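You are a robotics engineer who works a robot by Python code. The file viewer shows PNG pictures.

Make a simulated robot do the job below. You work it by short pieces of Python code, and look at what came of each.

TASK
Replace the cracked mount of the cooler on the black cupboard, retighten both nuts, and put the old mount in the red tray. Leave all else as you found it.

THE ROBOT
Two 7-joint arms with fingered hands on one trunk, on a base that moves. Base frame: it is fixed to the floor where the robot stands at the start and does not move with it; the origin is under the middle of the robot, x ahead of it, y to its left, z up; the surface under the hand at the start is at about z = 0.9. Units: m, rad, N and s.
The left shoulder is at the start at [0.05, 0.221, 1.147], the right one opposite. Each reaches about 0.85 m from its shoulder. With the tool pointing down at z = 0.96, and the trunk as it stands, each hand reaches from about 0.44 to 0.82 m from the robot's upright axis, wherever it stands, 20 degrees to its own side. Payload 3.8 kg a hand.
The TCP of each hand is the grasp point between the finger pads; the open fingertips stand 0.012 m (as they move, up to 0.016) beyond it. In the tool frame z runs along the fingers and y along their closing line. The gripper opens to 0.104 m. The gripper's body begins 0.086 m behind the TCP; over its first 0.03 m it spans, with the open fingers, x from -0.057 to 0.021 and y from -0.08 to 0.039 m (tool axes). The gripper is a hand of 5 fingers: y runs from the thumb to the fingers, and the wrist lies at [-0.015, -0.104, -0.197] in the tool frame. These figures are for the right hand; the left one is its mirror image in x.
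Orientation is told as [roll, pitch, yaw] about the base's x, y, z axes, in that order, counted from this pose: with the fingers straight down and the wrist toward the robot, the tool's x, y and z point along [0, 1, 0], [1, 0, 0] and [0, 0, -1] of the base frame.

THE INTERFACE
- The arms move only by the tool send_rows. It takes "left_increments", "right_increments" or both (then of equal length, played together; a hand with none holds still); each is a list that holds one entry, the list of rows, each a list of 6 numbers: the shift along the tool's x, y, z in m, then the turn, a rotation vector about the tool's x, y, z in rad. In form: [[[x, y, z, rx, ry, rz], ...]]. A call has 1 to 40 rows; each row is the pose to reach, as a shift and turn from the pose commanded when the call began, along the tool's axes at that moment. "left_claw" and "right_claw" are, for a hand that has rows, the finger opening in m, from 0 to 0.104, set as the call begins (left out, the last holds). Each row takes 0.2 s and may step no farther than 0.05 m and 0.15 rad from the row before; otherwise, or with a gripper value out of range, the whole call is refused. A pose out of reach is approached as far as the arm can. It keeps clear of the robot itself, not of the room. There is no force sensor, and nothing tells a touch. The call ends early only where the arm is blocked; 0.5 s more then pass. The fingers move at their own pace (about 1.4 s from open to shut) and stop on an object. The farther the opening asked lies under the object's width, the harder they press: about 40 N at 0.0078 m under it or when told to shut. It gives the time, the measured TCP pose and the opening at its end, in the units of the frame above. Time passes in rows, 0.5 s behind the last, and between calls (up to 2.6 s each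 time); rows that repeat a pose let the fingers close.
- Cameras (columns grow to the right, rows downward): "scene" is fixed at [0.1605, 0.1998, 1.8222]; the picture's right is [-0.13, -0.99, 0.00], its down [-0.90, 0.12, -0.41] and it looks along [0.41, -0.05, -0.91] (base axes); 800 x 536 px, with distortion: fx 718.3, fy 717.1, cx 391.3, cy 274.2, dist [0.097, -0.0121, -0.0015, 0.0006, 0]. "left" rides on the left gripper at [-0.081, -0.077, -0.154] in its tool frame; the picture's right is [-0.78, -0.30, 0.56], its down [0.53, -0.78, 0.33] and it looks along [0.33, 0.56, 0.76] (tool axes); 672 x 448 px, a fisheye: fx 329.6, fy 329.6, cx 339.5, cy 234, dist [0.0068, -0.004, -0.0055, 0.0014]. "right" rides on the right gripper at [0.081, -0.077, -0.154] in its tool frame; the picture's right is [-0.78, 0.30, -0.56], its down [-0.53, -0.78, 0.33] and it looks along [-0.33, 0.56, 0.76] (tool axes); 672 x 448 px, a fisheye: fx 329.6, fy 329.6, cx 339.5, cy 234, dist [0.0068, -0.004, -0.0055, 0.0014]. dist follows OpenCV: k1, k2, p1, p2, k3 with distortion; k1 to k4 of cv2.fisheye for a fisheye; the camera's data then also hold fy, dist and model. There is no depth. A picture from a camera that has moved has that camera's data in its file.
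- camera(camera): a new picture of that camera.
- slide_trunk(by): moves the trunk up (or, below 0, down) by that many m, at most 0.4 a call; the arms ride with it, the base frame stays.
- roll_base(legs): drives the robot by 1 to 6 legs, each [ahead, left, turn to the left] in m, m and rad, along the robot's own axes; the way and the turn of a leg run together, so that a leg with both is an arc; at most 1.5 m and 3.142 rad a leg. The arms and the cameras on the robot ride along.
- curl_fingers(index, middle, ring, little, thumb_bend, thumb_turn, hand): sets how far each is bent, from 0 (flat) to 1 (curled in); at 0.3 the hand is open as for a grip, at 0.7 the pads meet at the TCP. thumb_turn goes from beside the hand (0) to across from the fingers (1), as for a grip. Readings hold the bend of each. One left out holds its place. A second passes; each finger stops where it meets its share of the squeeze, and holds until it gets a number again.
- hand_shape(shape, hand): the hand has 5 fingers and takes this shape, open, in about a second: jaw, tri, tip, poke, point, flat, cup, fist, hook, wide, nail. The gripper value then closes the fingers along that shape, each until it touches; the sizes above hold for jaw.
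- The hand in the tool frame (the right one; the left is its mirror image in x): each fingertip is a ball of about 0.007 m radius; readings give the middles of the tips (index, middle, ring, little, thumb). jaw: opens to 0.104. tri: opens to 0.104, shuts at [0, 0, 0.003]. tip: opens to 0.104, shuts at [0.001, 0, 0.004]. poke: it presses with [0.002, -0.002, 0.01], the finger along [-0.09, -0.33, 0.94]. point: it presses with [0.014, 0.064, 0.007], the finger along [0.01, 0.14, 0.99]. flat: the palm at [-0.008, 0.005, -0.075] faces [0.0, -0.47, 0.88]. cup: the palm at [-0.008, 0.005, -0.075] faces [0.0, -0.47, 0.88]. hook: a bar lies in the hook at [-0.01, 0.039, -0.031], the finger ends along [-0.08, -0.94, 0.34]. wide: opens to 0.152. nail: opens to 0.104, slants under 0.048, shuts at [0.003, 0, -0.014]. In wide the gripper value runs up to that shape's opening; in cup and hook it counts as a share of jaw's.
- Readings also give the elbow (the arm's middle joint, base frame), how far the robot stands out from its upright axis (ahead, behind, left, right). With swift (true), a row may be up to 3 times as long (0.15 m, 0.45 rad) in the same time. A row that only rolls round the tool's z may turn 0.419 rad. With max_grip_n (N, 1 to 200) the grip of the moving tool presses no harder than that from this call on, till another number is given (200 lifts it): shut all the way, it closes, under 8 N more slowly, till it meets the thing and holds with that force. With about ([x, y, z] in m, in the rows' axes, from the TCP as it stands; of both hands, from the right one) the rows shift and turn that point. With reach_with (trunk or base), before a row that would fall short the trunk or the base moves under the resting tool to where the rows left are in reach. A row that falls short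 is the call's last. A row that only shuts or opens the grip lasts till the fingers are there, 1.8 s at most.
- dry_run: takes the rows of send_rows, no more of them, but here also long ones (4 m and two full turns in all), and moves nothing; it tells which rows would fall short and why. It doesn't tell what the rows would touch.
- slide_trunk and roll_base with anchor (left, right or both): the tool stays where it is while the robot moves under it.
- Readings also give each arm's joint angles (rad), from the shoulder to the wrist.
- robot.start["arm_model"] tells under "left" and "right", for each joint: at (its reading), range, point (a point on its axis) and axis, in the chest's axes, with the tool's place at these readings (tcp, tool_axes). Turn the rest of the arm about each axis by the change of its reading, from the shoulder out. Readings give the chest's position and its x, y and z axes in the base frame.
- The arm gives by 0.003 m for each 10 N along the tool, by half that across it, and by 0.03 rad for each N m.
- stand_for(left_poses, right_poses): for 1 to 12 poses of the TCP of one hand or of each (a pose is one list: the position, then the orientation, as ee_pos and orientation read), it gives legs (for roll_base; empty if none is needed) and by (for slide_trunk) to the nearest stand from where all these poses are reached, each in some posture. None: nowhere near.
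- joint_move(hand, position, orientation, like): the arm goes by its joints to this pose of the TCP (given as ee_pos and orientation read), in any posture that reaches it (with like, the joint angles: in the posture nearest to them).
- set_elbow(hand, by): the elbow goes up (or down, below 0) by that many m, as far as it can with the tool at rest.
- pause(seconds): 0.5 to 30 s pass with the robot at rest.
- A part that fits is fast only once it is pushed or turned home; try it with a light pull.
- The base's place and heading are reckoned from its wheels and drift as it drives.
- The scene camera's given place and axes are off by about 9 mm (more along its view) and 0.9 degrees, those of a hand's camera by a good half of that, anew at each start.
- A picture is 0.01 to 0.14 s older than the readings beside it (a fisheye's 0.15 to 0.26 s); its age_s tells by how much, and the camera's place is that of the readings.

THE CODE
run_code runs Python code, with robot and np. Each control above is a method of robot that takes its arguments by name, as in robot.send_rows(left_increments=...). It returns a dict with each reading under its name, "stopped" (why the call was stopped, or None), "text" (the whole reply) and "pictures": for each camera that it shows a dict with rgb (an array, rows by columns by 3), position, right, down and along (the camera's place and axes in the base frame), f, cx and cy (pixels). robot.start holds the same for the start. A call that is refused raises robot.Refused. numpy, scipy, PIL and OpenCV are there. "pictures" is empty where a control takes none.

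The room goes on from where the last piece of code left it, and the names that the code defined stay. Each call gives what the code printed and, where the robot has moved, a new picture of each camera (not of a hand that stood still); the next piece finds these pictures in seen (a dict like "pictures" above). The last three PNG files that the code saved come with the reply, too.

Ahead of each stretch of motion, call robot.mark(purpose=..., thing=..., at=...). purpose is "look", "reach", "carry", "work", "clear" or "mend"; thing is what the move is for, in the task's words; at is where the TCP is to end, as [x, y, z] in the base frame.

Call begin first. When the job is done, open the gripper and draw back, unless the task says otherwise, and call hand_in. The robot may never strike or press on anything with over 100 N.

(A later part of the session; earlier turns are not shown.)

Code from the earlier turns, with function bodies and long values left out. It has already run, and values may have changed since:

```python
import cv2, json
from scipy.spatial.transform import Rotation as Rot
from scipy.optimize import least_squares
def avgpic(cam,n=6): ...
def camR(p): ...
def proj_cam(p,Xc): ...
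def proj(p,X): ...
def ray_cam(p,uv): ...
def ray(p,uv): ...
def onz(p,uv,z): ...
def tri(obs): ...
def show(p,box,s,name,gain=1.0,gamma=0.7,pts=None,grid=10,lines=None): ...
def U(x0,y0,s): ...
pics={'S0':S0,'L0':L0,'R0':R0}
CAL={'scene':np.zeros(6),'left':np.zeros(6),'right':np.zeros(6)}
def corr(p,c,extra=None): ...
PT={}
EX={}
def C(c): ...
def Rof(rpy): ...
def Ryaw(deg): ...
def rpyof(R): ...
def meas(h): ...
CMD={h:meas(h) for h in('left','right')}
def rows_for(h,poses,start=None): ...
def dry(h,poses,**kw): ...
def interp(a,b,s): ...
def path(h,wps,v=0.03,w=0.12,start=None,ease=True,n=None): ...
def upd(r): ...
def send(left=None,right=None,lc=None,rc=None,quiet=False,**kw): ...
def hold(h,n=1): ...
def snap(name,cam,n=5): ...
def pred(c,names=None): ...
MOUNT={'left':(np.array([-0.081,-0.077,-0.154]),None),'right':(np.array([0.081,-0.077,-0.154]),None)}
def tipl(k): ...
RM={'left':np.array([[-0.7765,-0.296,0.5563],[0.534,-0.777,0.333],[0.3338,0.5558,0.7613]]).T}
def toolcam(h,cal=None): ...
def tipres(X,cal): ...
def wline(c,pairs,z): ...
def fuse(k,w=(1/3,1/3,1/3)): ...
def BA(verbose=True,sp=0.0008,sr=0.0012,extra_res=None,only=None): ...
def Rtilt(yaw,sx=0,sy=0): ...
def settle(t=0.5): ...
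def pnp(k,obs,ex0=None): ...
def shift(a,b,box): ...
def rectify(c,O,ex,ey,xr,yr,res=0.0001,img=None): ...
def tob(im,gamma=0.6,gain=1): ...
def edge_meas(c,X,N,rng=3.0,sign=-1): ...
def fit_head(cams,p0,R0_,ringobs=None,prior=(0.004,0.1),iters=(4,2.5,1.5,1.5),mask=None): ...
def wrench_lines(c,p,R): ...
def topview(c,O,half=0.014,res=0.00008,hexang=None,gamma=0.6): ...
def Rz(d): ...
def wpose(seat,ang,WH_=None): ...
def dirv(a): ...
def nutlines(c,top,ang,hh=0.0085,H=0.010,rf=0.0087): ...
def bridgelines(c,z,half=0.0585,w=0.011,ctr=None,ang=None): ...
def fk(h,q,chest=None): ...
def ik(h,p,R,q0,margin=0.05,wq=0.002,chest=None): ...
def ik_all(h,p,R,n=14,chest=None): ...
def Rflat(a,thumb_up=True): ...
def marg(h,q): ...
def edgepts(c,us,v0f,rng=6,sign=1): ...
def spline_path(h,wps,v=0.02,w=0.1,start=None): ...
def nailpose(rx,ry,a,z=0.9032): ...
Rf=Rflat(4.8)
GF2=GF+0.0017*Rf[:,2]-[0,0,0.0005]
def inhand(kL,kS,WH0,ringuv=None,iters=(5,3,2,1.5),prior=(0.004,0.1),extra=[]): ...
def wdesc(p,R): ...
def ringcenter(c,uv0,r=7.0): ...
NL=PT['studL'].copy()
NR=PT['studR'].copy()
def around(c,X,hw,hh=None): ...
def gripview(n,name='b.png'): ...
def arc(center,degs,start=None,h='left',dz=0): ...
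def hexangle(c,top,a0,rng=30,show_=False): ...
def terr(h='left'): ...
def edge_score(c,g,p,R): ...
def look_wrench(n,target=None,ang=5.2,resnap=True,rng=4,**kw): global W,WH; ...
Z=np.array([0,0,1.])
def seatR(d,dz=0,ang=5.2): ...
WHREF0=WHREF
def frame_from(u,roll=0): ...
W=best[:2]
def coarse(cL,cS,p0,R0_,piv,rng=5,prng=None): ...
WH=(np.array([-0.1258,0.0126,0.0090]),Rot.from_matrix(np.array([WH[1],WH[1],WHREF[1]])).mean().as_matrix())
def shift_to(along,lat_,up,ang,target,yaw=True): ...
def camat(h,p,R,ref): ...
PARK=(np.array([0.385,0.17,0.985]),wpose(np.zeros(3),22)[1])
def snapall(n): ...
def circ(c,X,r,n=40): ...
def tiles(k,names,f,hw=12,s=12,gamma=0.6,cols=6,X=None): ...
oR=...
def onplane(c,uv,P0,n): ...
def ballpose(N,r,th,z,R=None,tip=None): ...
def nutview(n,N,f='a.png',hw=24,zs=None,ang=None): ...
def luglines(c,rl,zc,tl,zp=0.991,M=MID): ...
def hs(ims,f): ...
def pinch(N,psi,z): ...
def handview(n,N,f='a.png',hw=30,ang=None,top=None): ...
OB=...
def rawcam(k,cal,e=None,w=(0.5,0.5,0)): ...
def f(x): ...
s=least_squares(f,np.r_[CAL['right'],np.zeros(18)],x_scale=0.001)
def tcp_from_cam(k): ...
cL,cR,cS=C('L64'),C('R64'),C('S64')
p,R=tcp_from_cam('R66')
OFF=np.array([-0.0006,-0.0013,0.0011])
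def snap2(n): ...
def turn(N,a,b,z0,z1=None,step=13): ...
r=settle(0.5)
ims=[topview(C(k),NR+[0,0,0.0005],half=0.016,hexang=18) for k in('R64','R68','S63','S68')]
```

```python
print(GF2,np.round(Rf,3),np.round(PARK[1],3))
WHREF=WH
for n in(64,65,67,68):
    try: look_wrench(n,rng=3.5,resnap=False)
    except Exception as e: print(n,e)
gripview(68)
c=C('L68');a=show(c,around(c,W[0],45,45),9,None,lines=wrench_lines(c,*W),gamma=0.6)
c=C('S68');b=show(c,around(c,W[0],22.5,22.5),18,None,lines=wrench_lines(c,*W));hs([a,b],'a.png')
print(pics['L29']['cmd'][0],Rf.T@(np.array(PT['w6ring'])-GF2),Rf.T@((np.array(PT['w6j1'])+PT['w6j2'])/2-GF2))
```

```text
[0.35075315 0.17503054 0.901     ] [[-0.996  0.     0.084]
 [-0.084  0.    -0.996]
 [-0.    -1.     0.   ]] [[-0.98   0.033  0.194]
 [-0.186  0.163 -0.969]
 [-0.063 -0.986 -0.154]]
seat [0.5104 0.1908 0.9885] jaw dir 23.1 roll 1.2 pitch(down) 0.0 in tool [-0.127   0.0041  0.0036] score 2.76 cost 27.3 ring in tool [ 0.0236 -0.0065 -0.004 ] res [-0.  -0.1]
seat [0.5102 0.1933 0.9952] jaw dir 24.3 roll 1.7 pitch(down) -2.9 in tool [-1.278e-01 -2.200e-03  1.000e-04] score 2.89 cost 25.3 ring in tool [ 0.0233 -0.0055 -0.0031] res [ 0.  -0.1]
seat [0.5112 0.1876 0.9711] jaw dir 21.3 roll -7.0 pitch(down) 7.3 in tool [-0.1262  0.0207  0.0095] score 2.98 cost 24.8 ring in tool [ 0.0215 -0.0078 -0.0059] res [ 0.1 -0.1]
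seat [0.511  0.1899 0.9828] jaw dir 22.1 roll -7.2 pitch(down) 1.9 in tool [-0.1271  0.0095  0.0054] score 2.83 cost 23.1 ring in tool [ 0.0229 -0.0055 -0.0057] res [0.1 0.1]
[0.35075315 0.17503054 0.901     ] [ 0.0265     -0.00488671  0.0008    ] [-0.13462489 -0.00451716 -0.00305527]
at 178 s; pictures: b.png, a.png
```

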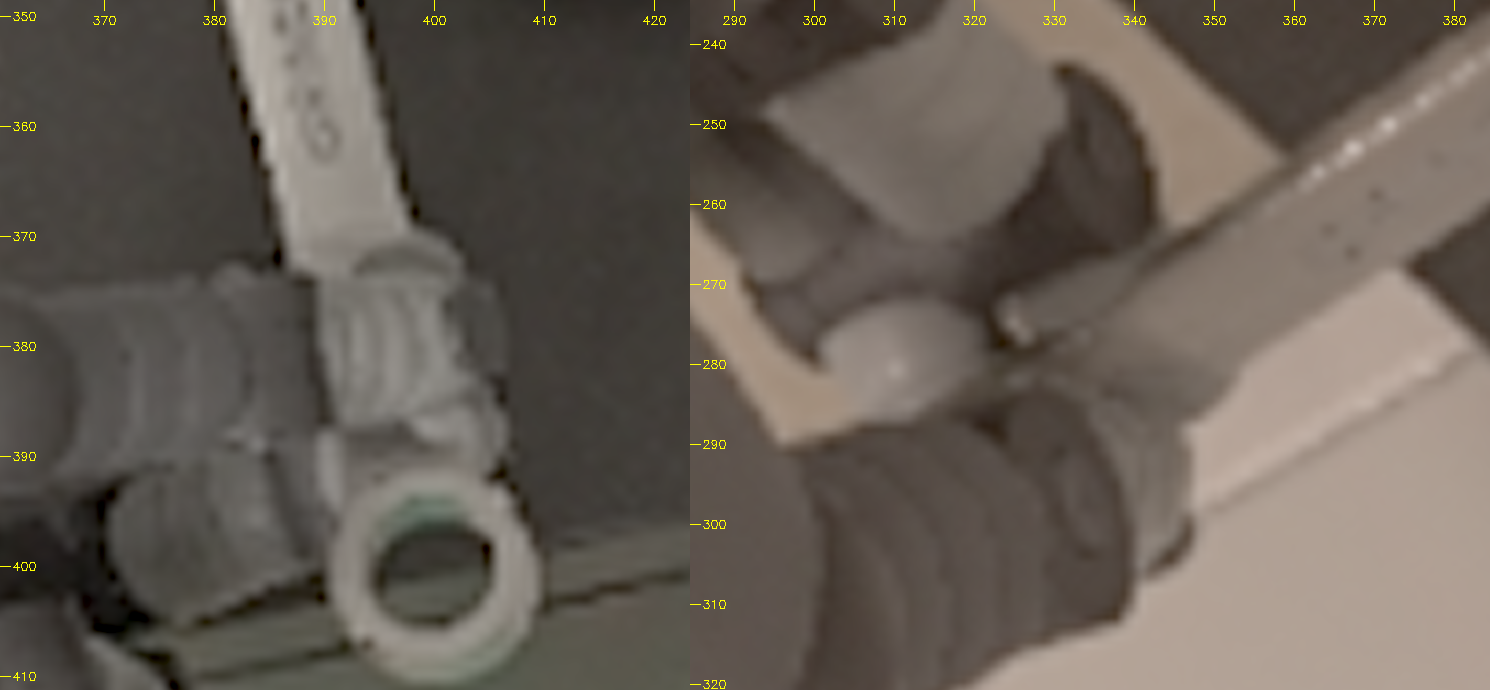

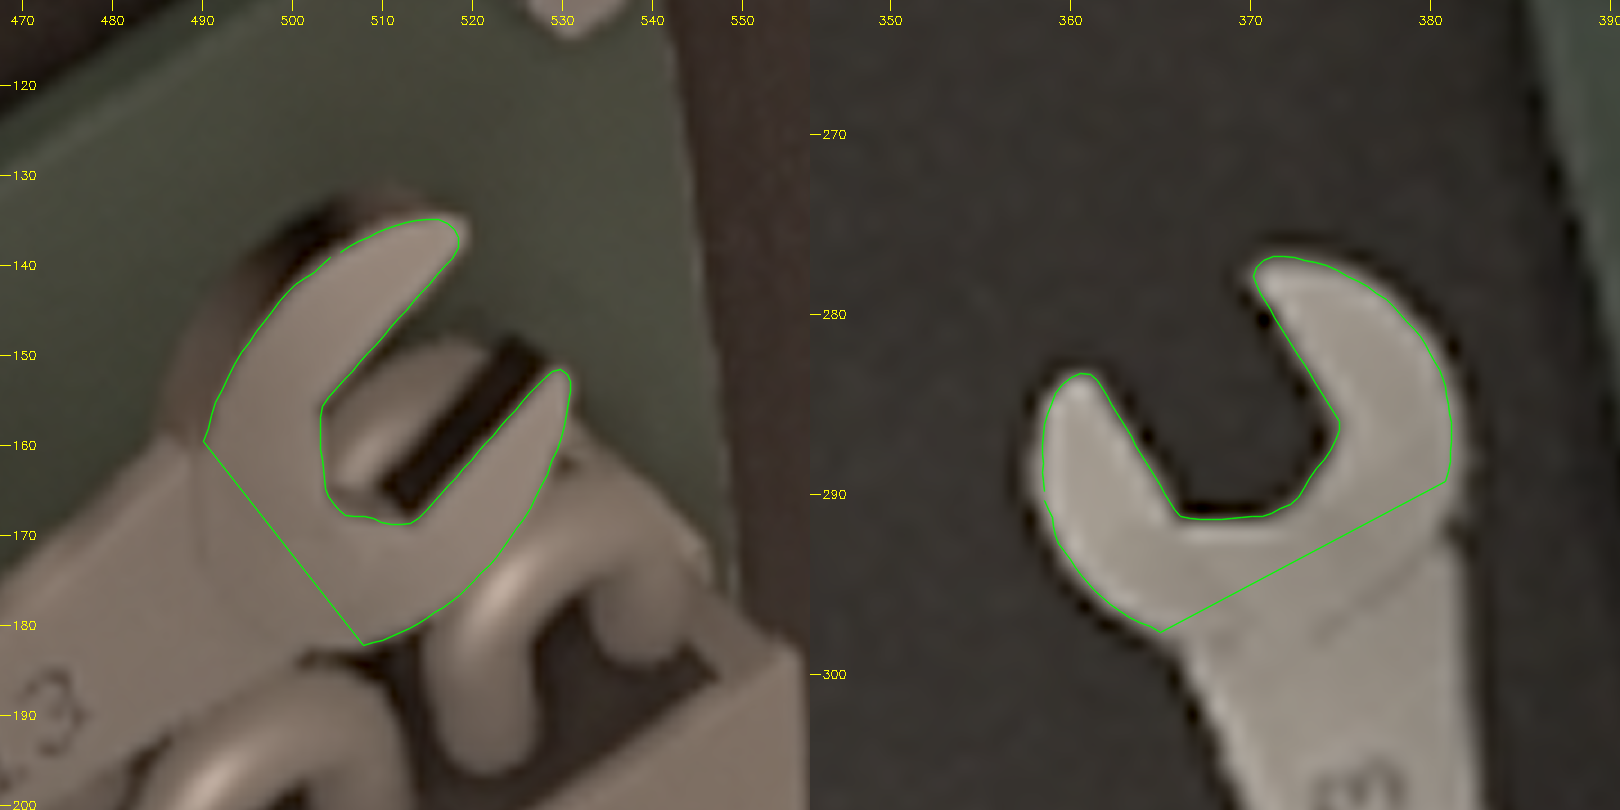

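```python
WHm=(np.array([-0.127,0.007,0.0050]),Rot.from_matrix(np.array([WH[1],WHREF0[1]])).mean().as_matrix())
tg=wpose(np.array([0.4765,0.1885,0.9062]),21.5,WHm);print(tg[0],np.round(tg[1],3))
tg=(np.r_[tg[0][:2],0.9022],tg[1])
ps=spline_path('left',[(tg[0]+[0.003,0,0.05],tg[1]),(tg[0]+[0,0,0.012],tg[1])],v=0.018,w=0.06)
ps+=[(tg[0]+[0,0,d],tg[1]) for d in(0.006,0.002,0)]
print(len(ps),dry('left',ps)['text'])
robot.mark(purpose='mend',thing='spanner: rest it on the cupboard edge while the nuts come off',at=[float(x) for x in tg[0]])
r=send(left=ps);print(r['left_fingertips'],r['left_joint angles'],r['left_elbow'])
WHREF=WHm
look_wrench(69,rng=4);gripview(69)
```

```text
[0.3502513  0.17227969 0.90511965] [[-0.986  0.035  0.165]
 [-0.153  0.225 -0.962]
 [-0.071 -0.974 -0.217]]
10 every row is in reach
left fingertips at the last pose, as now bent (base frame): [[0.359, 0.172, 0.898], [0.342, 0.17, 0.898], [0.315, 0.232, 0.92], [0.303, 0.235, 0.921], [0.351, 0.17, 0.907]]
t=180.6 left cmd [0.3503 0.1723 0.9022] [-18.1  76.8  81.2] err mm [ 0.6 -0.2  0.4] deg [ 0.18  0.03 -0.04] grip 0.0001
[[-0.0063, 0.0034, 0.0041], [0.0082, 0.0052, 0.0035], [0.0255, -0.0033, -0.0657], [0.0356, -0.0054, -0.0709], [0.0014, -0.0042, 0.0022]] [-0.195, 0.651, 0.311, 2.368, 1.396, -1.607, 2.149] [0.0006, 0.4046, 0.9212]
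seat [0.4745 0.1855 0.9072] jaw dir 19.7 roll 1.9 pitch(down) -0.3 in tool [-0.1248  0.0024  0.0067] score 2.98 cost 28.2 ring in tool [ 0.0256 -0.0069 -0.0055] res [0.1 0.2]
at 181 s; pictures: scene, left, b.png
```

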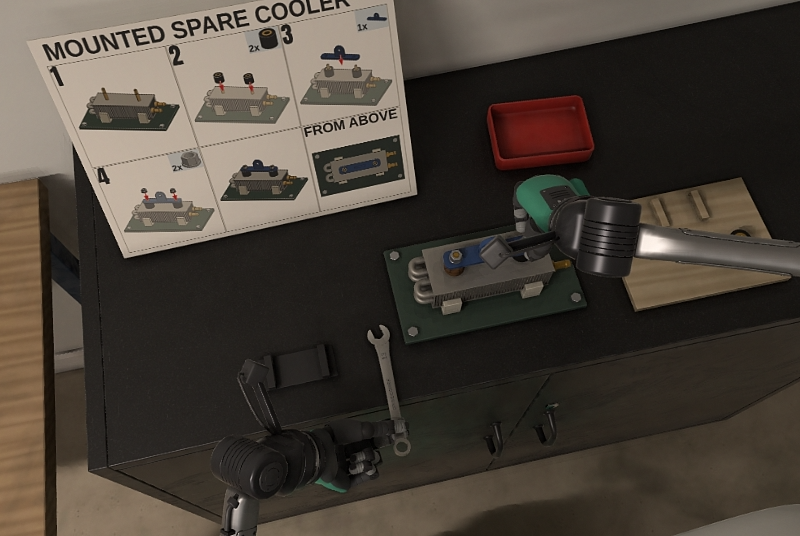

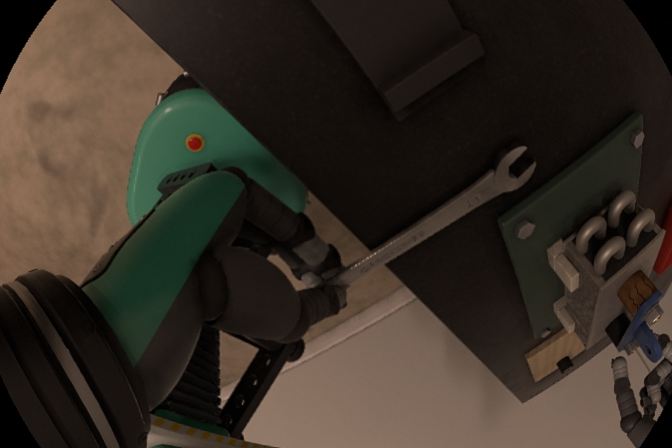

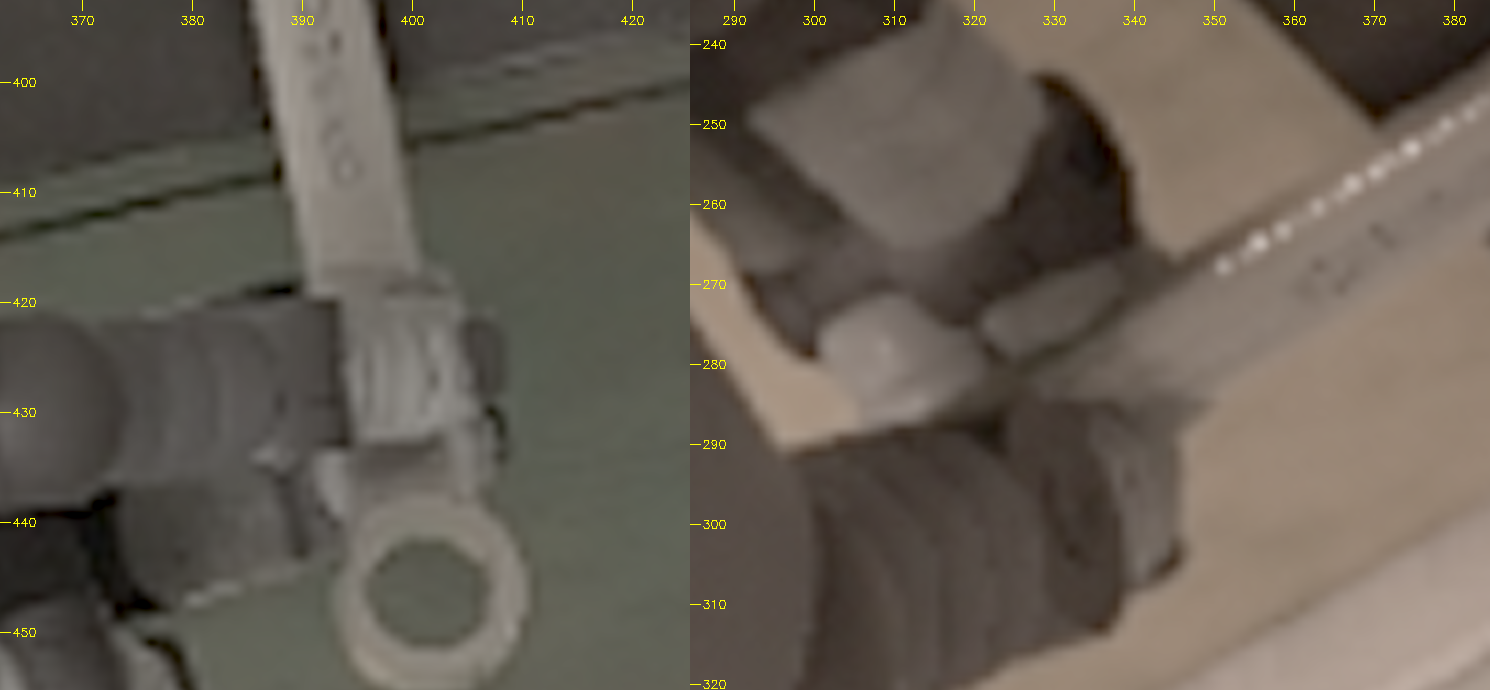

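```python
robot.mark(purpose='clear',thing='spanner',at=[float(x) for x in CMD['left'][0]])
r=send(left=hold('left',2),lc=0.028);print(r['left_fingertips'])
WHREF=WH
look_wrench(70,rng=3);gripview(70)
WREST=W
```

```text
t=182.4 left cmd [0.3503 0.1723 0.9022] [-18.1  76.8  81.2] err mm [1.  0.  0.3] deg [ 0.12  0.02 -0.04] grip 0.0278
[[-0.0082, 0.0221, 0.0039], [0.0083, 0.0207, 0.0046], [0.0248, -0.0066, -0.0561], [0.0364, -0.0082, -0.0615], [0.0003, -0.0219, 0.0023]]
seat [0.4748 0.1853 0.9059] jaw dir 18.9 roll -1.2 pitch(down) -0.2 in tool [-0.1251  0.0036  0.0072] score 2.99 cost 21.9 ring in tool [ 0.0251 -0.0056 -0.007 ] res [ 0.1 -0.4]
at 182 s; pictures: scene, left, b.png
```

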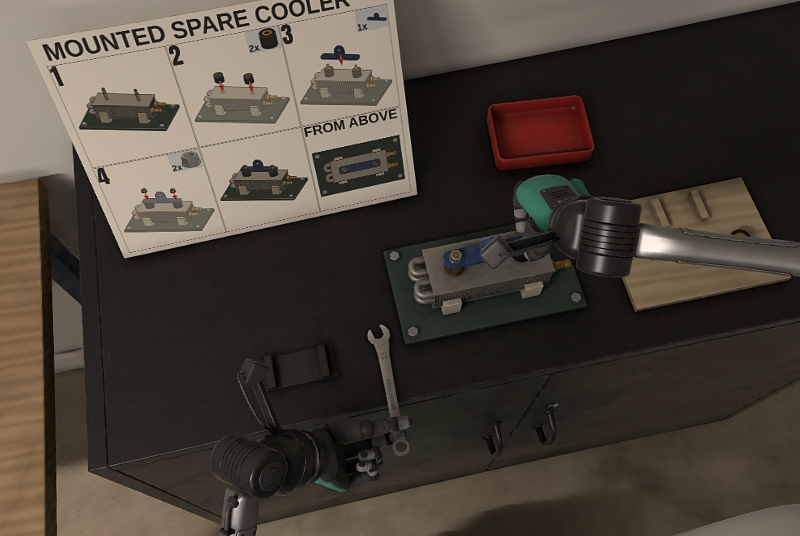

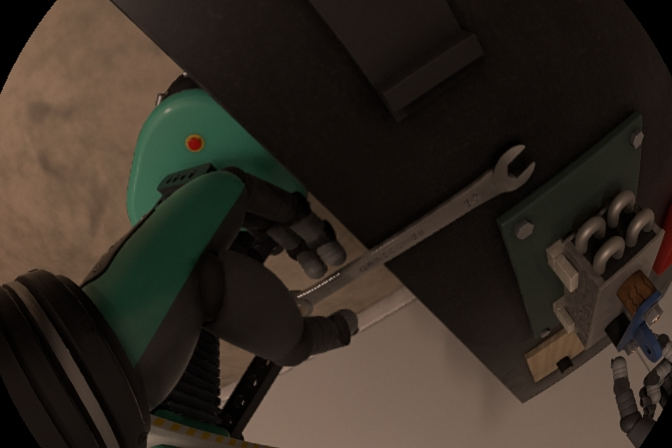

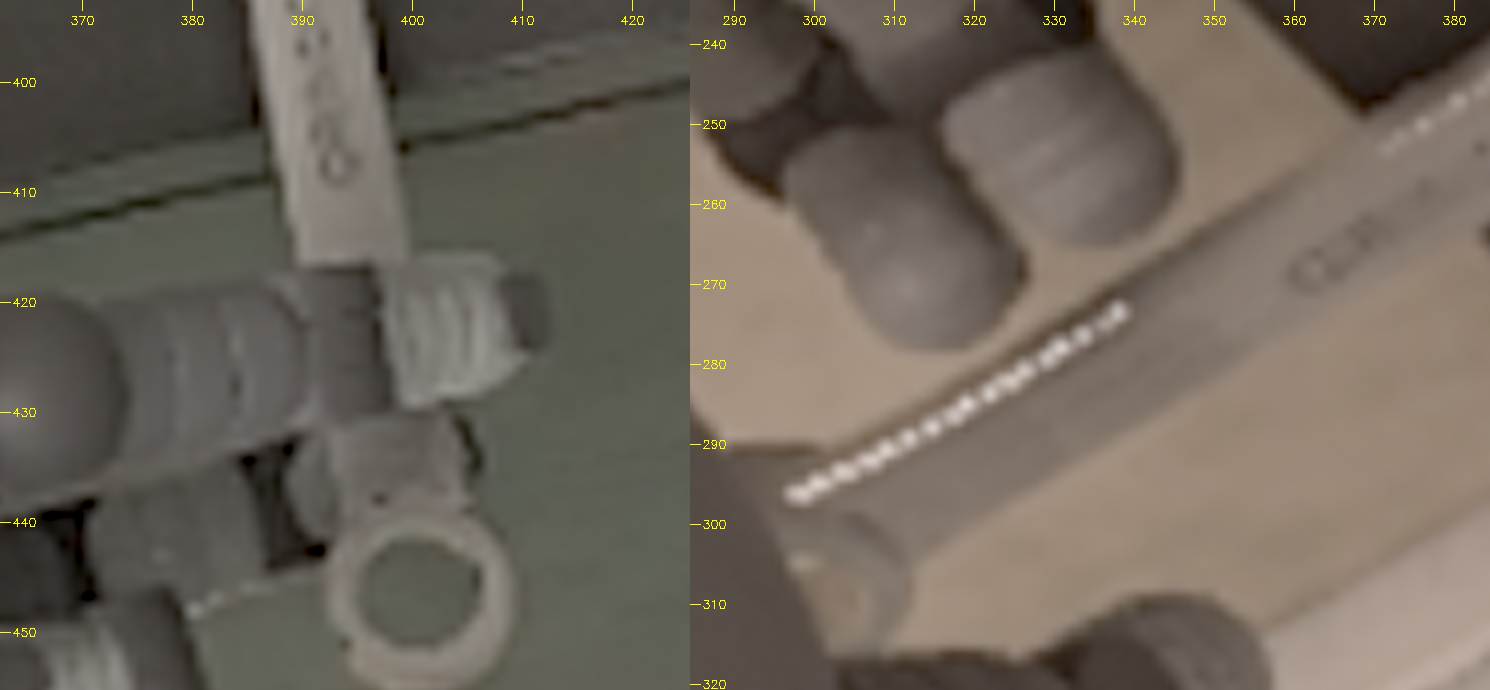

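```python
p0,R0_=CMD['left']
PARK=(np.array([0.355,0.16,0.98]),Rz(7)@PARK[1])
psL=spline_path('left',[(p0+0.036*dirv(99)+0.002*Z,R0_),(p0+0.040*dirv(99)+0.035*Z,R0_),PARK],v=0.014,w=0.06)
IDX=np.array([0.0003,0.0192,0.0048]);RY=Ryaw(5.2)
def ballpose(N,r,th,z,extra=0.0018):
    r=r+extra*max(0,-np.cos(np.radians(th-5.2)))**2
    return np.r_[(N+r*dirv(th))[:2],z]-RY@IDX-OFF,RY
def orbit(N,n,z0,z1,r=0.0103,sgn=1,step=26,rin=0.0185):
    ths=np.linspace(0,360*n,int(round(360*n/step))+1)
    ps=[ballpose(N,0.0155,5.2-sgn*22,z0),ballpose(N,0.012,5.2-sgn*18,z0)]
    ps+=[ballpose(N,r,5.2+sgn*t,z0+(z1-z0)*t/ths[-1]) for t in ths]
    ps+=[ballpose(N,0.0135,5.2+sgn*(ths[-1]+14),z1),ballpose(N,rin,5.2+sgn*(ths[-1]+5),z1)]
    return ps
psR=orbit(NR,1,0.9994,1.0006);print(len(psL),len(psR))
robot.mark(purpose='work',thing='right nut: twirl it up the stud with a fingertip',at=[float(x) for x in psR[-1][0]])
r=send(left=psL,right=psR);r=settle(0.6);print(r['right_fingertips'])
snapall(71);fuse('R71',(0.5,0.5,0))
tiles('L71',['studL','studR','cFL','cFR','cBL','bFL','bFR','bBL','boardFL','boardFR','bar2BR','sheet'],'c.png',cols=4,s=15)
handview(71,NR,ang=16)
hs([topview(C(k),NR+[0,0,0.0005],half=0.016,hexang=16) for k in('R68','R71','S71')],'b.png')
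```

```text
12 19
t=186.6 left cmd [0.355 0.16  0.98 ] [-22.4  80.4  85.6] err mm [0.2 1.5 0.3] deg [ 0.13  0.2  -0.12] grip 0.0278
t=186.6 right cmd [ 0.5411 -0.0094  1.0043] [0.  0.  5.2] err mm [-0.2 -1.8  1.2] deg [ 0.16  0.19 -0.1 ] grip 0.0247
[[0.0006, 0.0196, 0.004], [-0.0077, -0.0024, -0.0468], [-0.0242, -0.0069, -0.055], [-0.0377, -0.0088, -0.0617], [-0.0001, -0.0202, 0.0025]]
at 187 s; pictures: scene, left, c.png, a.png, b.png
```

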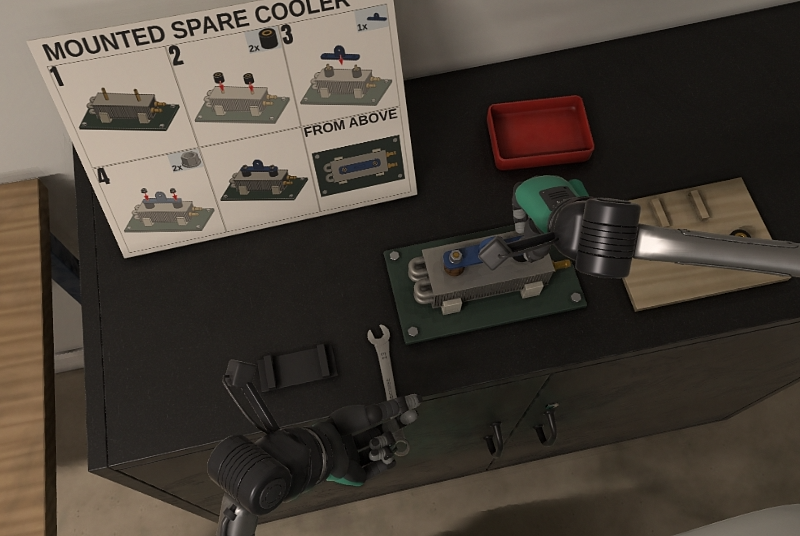

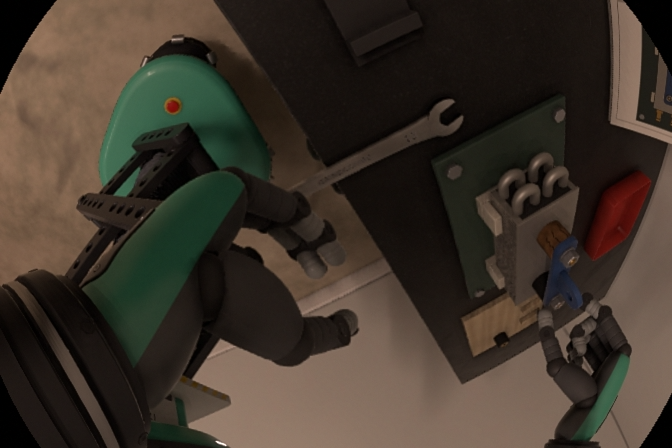

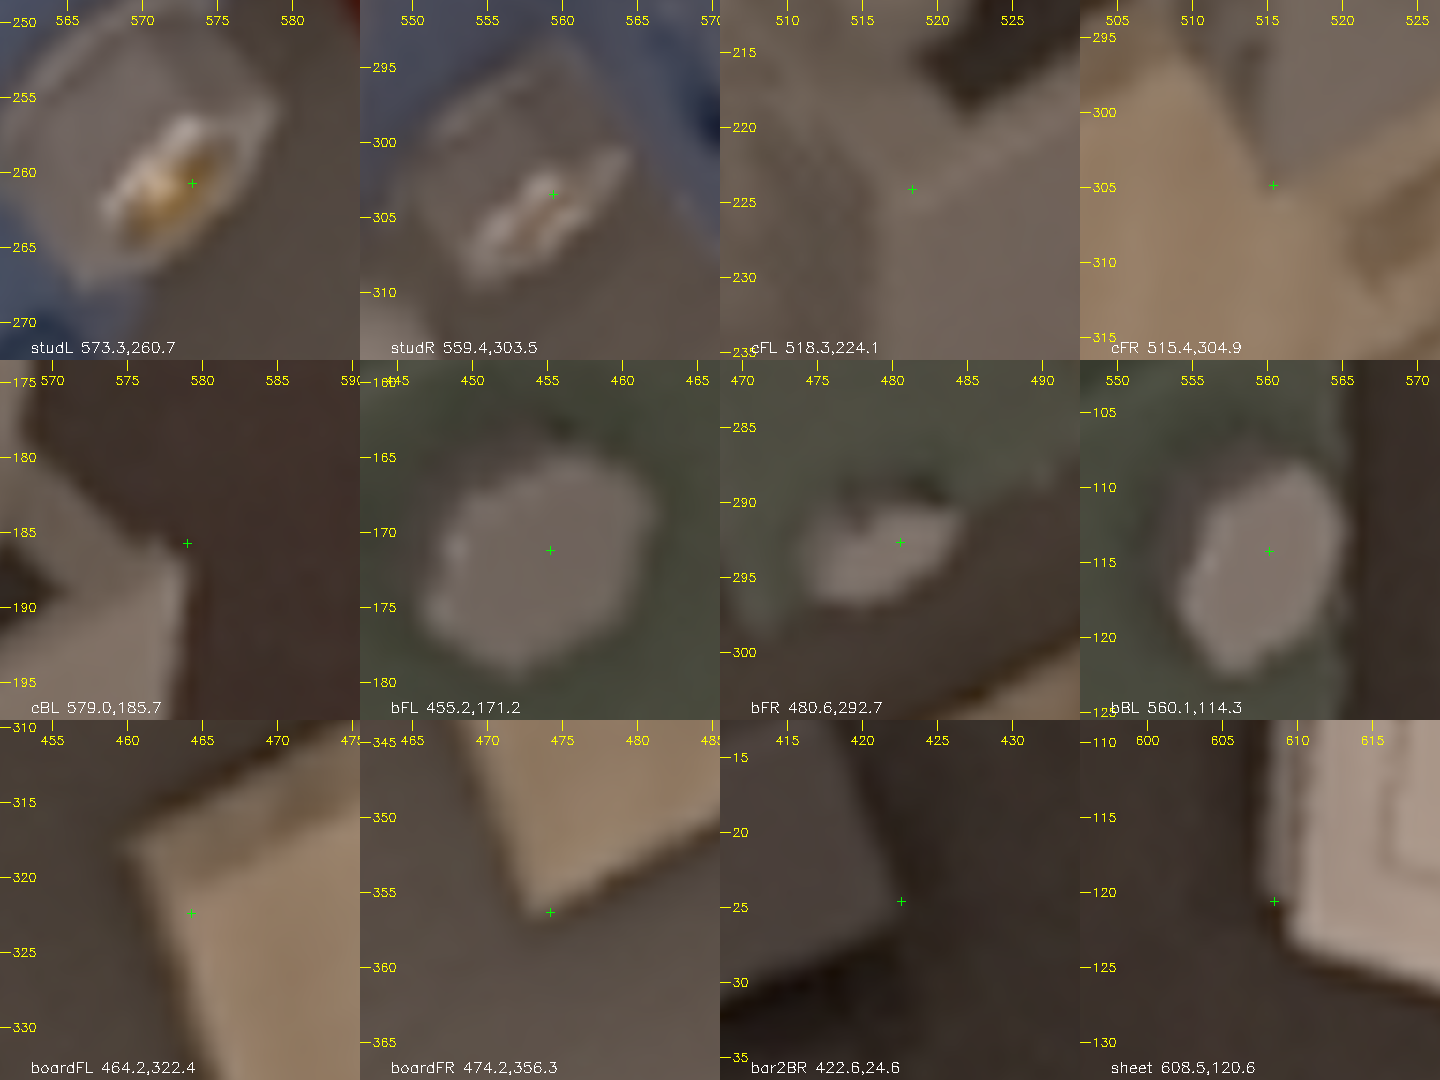

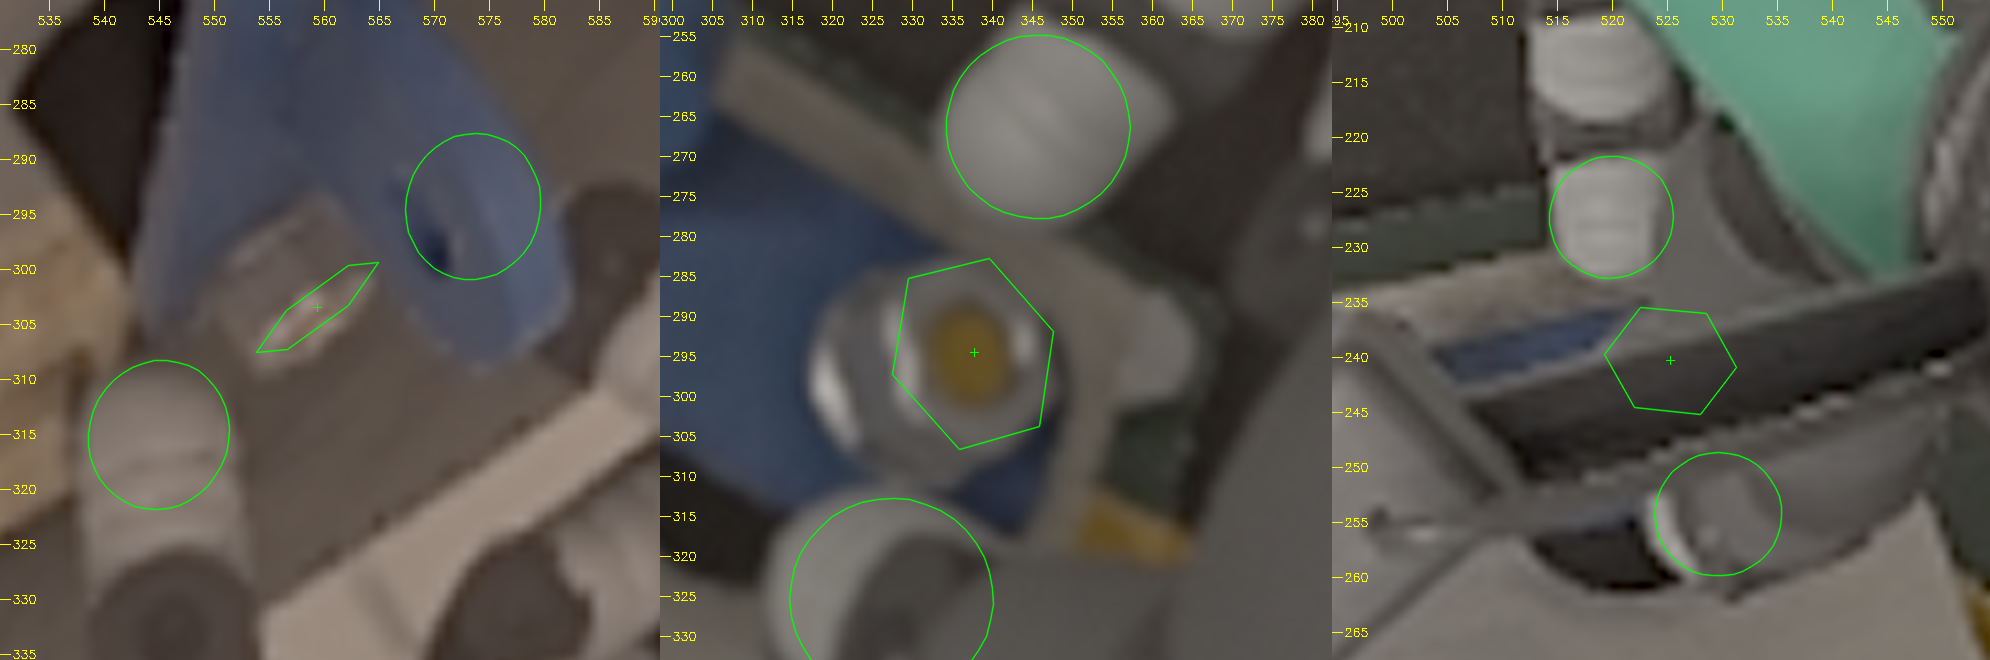

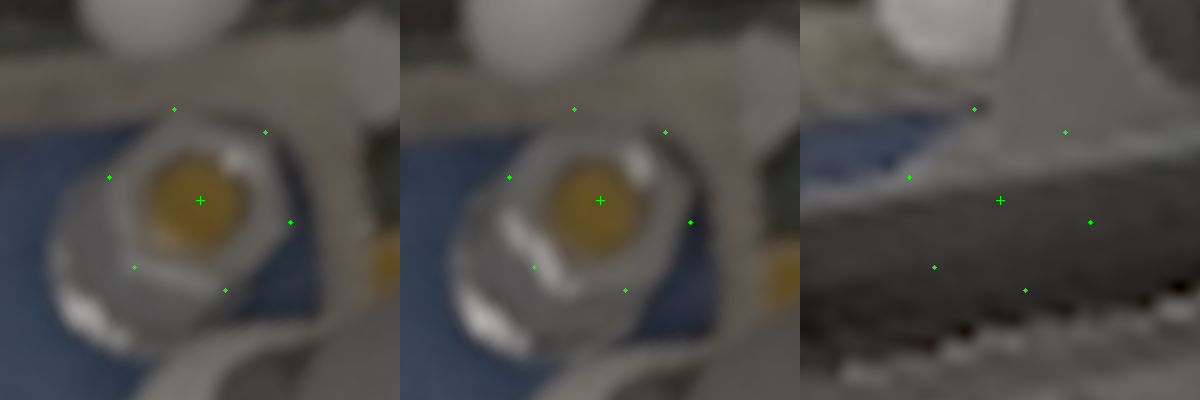

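```python
oL={'studL':(572.0,261.3),'cFL':(517.3,224.8),'cFR':(514.8,305.5),'cBL':(578.5,186.3),'bFL':(454.6,171.9),'bFR':(479.5,293.3),'bBL':(559.4,115.2),'boardFL':(463.0,322.7),'boardFR':(473.0,356.7),'bar2BR':(422.6,25.7)}
EX['L71']=pnp('L71',oL);print(np.round(pred('L71',list(oL))-np.array(list(oL.values())),1).tolist())
LREF='L71'
def snap2(n):
    snap(f'L{n}','left',6);snap(f'R{n}','right',5);fuse(f'R{n}',(0.5,0.5,0));snap(f'S{n}','scene',3)
    for k in('position','right','down','along'): pics[f'L{n}'][k]=pics[LREF][k]
    EX[f'L{n}']=EX[LREF]
def sideview(k,N,half=0.016,z0=-0.018,z1=0.016,res=0.00006,gamma=0.6,marks=True):
    "picture rectified onto the upright plane through N that faces the camera"
    c=C(k);v=N-c['position'];v[2]=0;v/=np.linalg.norm(v);e=np.array([v[1],-v[0],0])
    us=np.arange(-half,half,res);zs=np.arange(z1,z0,-res)
    P=N+us[None,:,None]*e+zs[:,None,None]*Z
    uv=proj(c,P.reshape(-1,3)).reshape(len(zs),len(us),2).astype(np.float32)
    im=cv2.remap(c['f32'].astype(np.float32),uv[...,0],uv[...,1],cv2.INTER_CUBIC)
    im=(np.clip(im/255,0,1)**gamma*255).astype(np.uint8).copy()
    if marks:
        for zz in range(int(np.ceil(z0*1e3/2))*2,int(z1*1e3),2):
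            y=int((z1-zz/1e3)/res);cv2.line(im,(0,y),(14,y),(255,255,0),1);cv2.putText(im,str(zz),(16,y+4),0,0.4,(255,255,0),1)
        for uu in range(int(np.ceil(-half*1e3/4))*4,int(half*1e3),4):
            x=int((uu/1e3+half)/res);cv2.line(im,(x,0),(x,10),(255,255,0),1);cv2.putText(im,str(uu),(x-8,24),0,0.4,(255,255,0),1)
        cv2.drawMarker(im,(int(half/res),int(z1/res)),(0,255,0),cv2.MARKER_CROSS,11,1)
    return im
hs([sideview('L64',NR,half=0.014),sideview('L68',NR,half=0.014),sideview('L71',NR,half=0.014),sideview('L71',NL,half=0.014)],'a.png')
```

```text
[[0.3, 0.1], [0.2, -0.0], [-0.4, -0.1], [-0.4, 0.3], [-0.0, -0.0], [0.1, -0.2], [0.0, 0.0], [0.2, 0.1], [0.1, 0.0], [-0.0, -0.1]]
at 187 s; pictures: a.png
```

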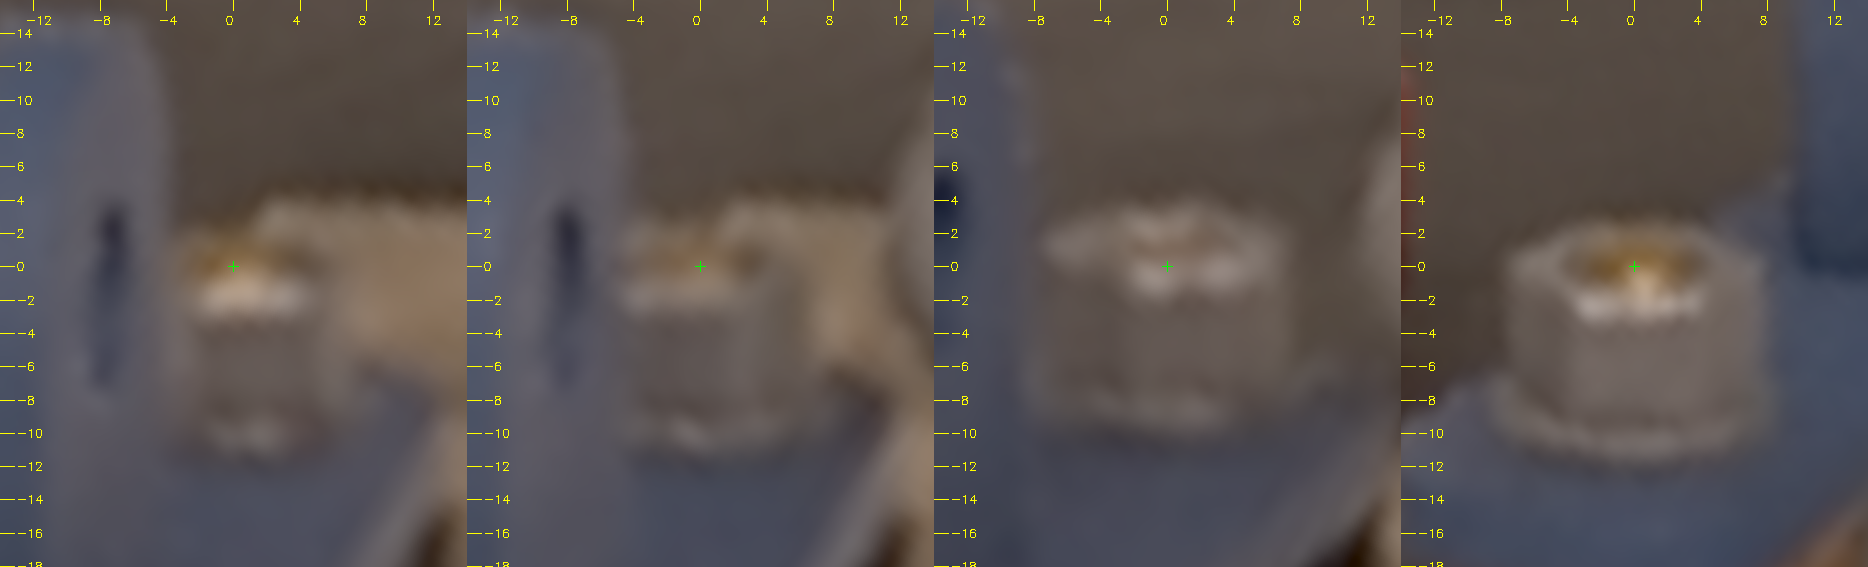

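```python
def orbit(N,n,z0,z1,r=0.0103,sgn=1,step=28,rin=0.0185):
    ths=np.linspace(0,360*n,int(round(360*n/step))+1)
    ps=[ballpose(N,0.0145,5.2-sgn*2,z0)]
    ps+=[ballpose(N,r+(0.0008 if i==0 else 0),5.2+sgn*(t+12),z0+(z1-z0)*t/ths[-1]) for i,t in enumerate(ths[:-1])]
    ps+=[ballpose(N,0.0125,5.2+sgn*(ths[-1]+6),z1),ballpose(N,rin,5.2+sgn*(ths[-1]+3),z1)]
    return ps
psR=orbit(NR,2,1.0002,1.0027);print(len(psR))
r=send(right=psR);r=settle(0.5)
snap2(72)
def nutcheck(n,N,prev,ang=0,top=0.0):
    hs([sideview(f'L{prev}',N,half=0.014),sideview(f'L{n}',N,half=0.014),topview(C(f'R{n}'),N+top*Z,half=0.02,res=0.00007,hexang=ang)],'a.png')
nutcheck(72,NR,71,top=0.004)
```

```text
29
t=193.4 right cmd [ 0.5412 -0.01    1.0064] [0.  0.  5.2] err mm [ 0.3 -0.2  0.4] deg [ 0.04  0.18 -0.1 ] grip 0.0254
at 194 s; pictures: scene, a.png
```

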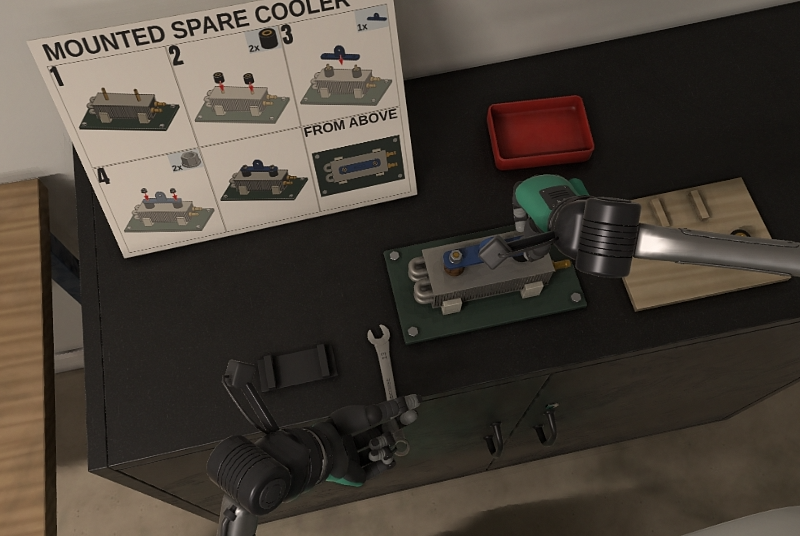

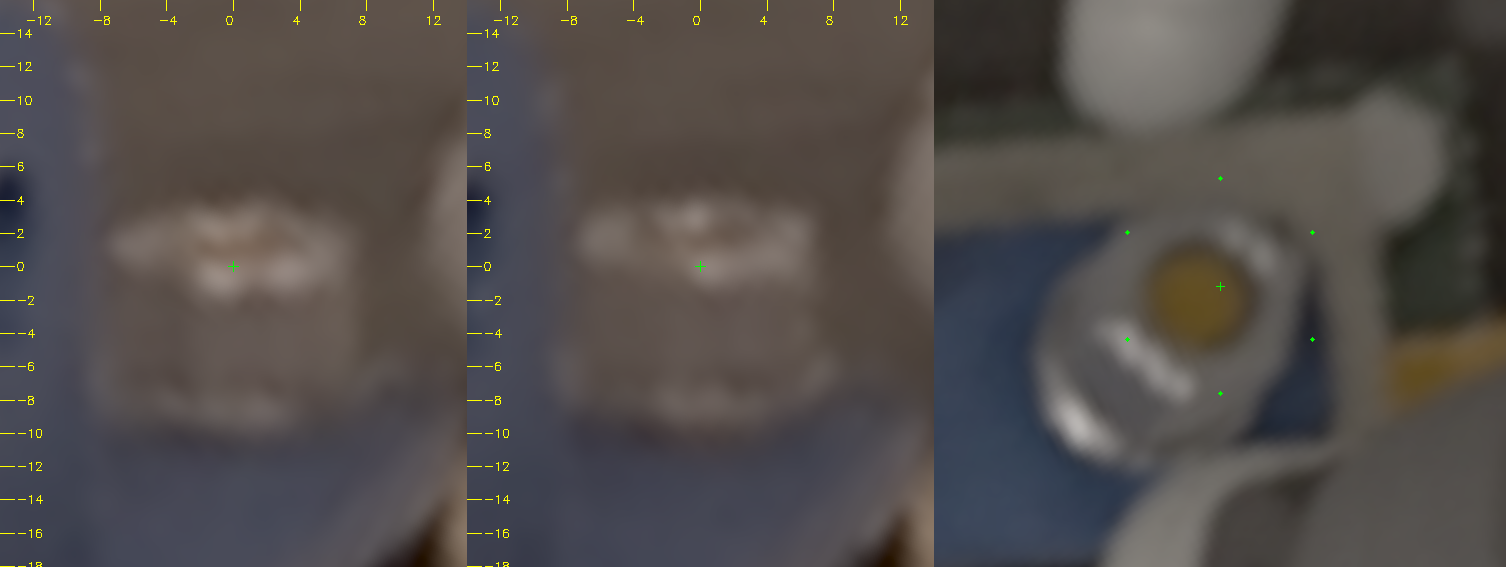

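```python
robot.mark(purpose='work',thing='right nut: turn it on and lift it lightly',at=[float(x) for x in pinch(NR,48,1.003)[0]])
r=send(right=turn(NR,5,-37,1.0015,0.9998,step=18))
r=send(right=hold('right',1),rc=0.0,max_grip_n=10);print(r['right_fingertips'])
r=send(right=turn(NR,-37,45,0.9998,1.0030));r=settle(0.5);print(r['right_fingertips'],r['right_grip_width'])
snap2(73);nutcheck(73,NR,72,top=0.004,ang=15)
```

```text
t=195.1 right cmd [ 0.5421 -0.0108  1.0033] [  0.   0. -37.] err mm [-2.1 -2.1  2. ] deg [ 0.22  0.19 -0.3 ] grip 0.0252
t=196.6 right cmd [ 0.5421 -0.0108  1.0033] [  0.   0. -37.] err mm [-1.4 -1.   1. ] deg [-0.02  0.16 -0.07] grip 0.0095
[[0.001, 0.0114, 0.0039], [-0.0085, -0.0035, -0.052], [-0.0238, -0.007, -0.0596], [-0.0358, -0.0083, -0.0654], [-0.0001, -0.0122, 0.003]]
t=198.7 right cmd [ 0.5422 -0.0106  1.0065] [ 0.  0. 45.] err mm [-0.2 -2.9  1.1] deg [0.2  0.04 0.09] grip 0.0095
[[0.001, 0.0114, 0.0039], [-0.0077, -0.002, -0.0588], [-0.0255, -0.0058, -0.0654], [-0.0371, -0.006, -0.0697], [-0.0001, -0.0122, 0.003]] 0.0095
at 199 s; pictures: scene, right, a.png
```

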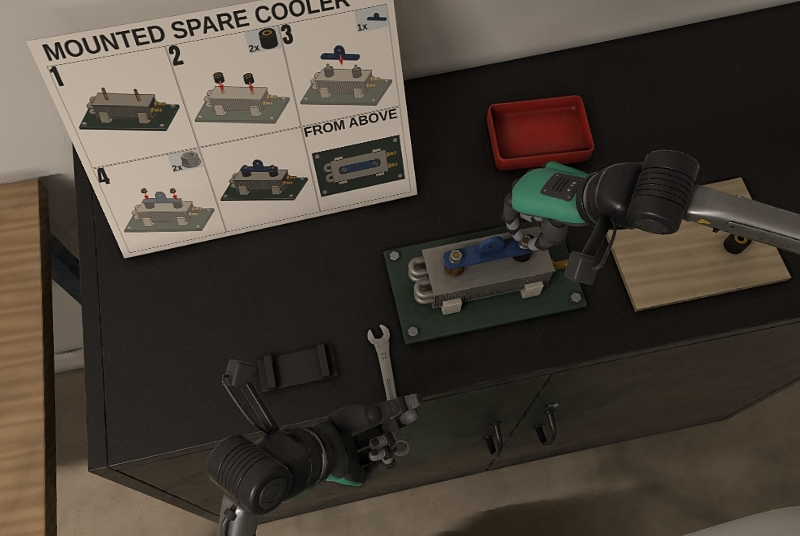

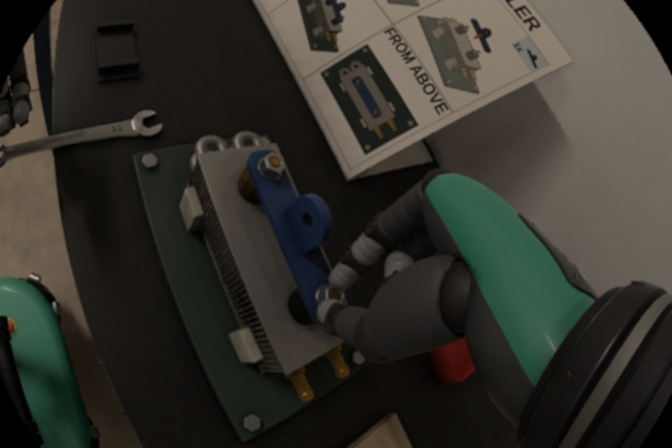

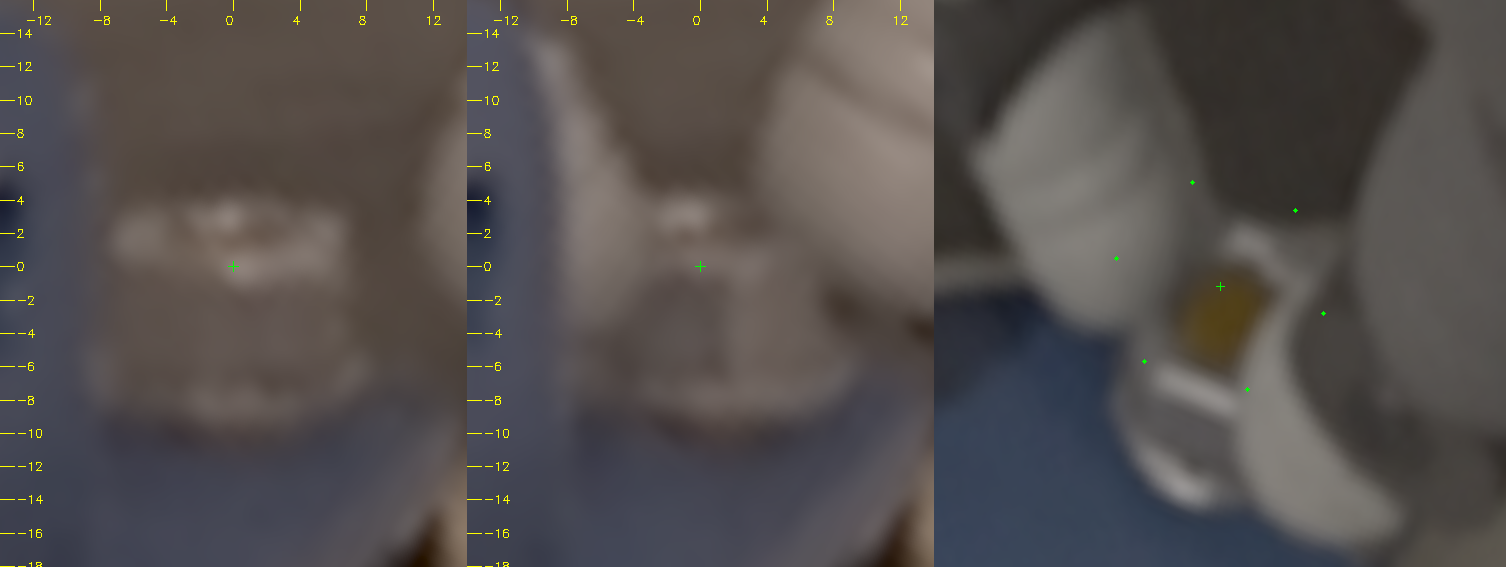

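```python
robot.mark(purpose='work',thing='right nut: twirl it up the stud with a fingertip',at=[float(x) for x in pinch(NR,5.2,1.0)[0]])
psR=hold('right',1)+turn(NR,45,5.2,1.003,0.9985,step=20)+orbit(NR,1,0.9985,0.9995,r=0.010,step=26)
r=send(right=psR,rc=0.024);r=settle(0.5)
snap2(74);nutcheck(74,NR,73,top=0.004,ang=15);handview(74,NR,'b.png')
```

```text
Traceback (most recent call last):
  File "code137", line 3, in <module>
    r=send(right=psR,rc=0.024);r=settle(0.5)
  File "code10", line 32, in send
    r=robot.send_rows(**a,**kw);upd(r)
Refused: row 3 steps farther than a row can; nothing moved
at 199 s; pictures: scene
```

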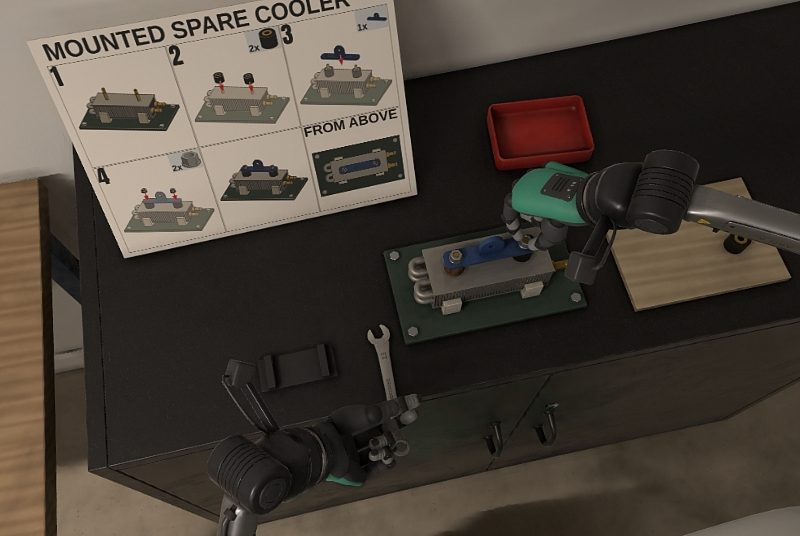

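```python
psR=hold('right',1)+turn(NR,45,5.2,1.003,1.0025,step=20)+[pinch(NR,5.2,0.9995)]+orbit(NR,1,0.9985,0.9995,r=0.010,step=26)
r=send(right=psR,rc=0.024);r=settle(0.5)
snap2(74);nutcheck(74,NR,73,top=0.004,ang=15);handview(74,NR,'b.png')
```

```text
t=205.7 right cmd [ 0.5412 -0.01    1.0032] [0.  0.  5.2] err mm [-3.3 -0.9  1.9] deg [-0.08  0.22  0.13] grip 0.0255
at 206 s; pictures: scene, right, a.png, b.png
```

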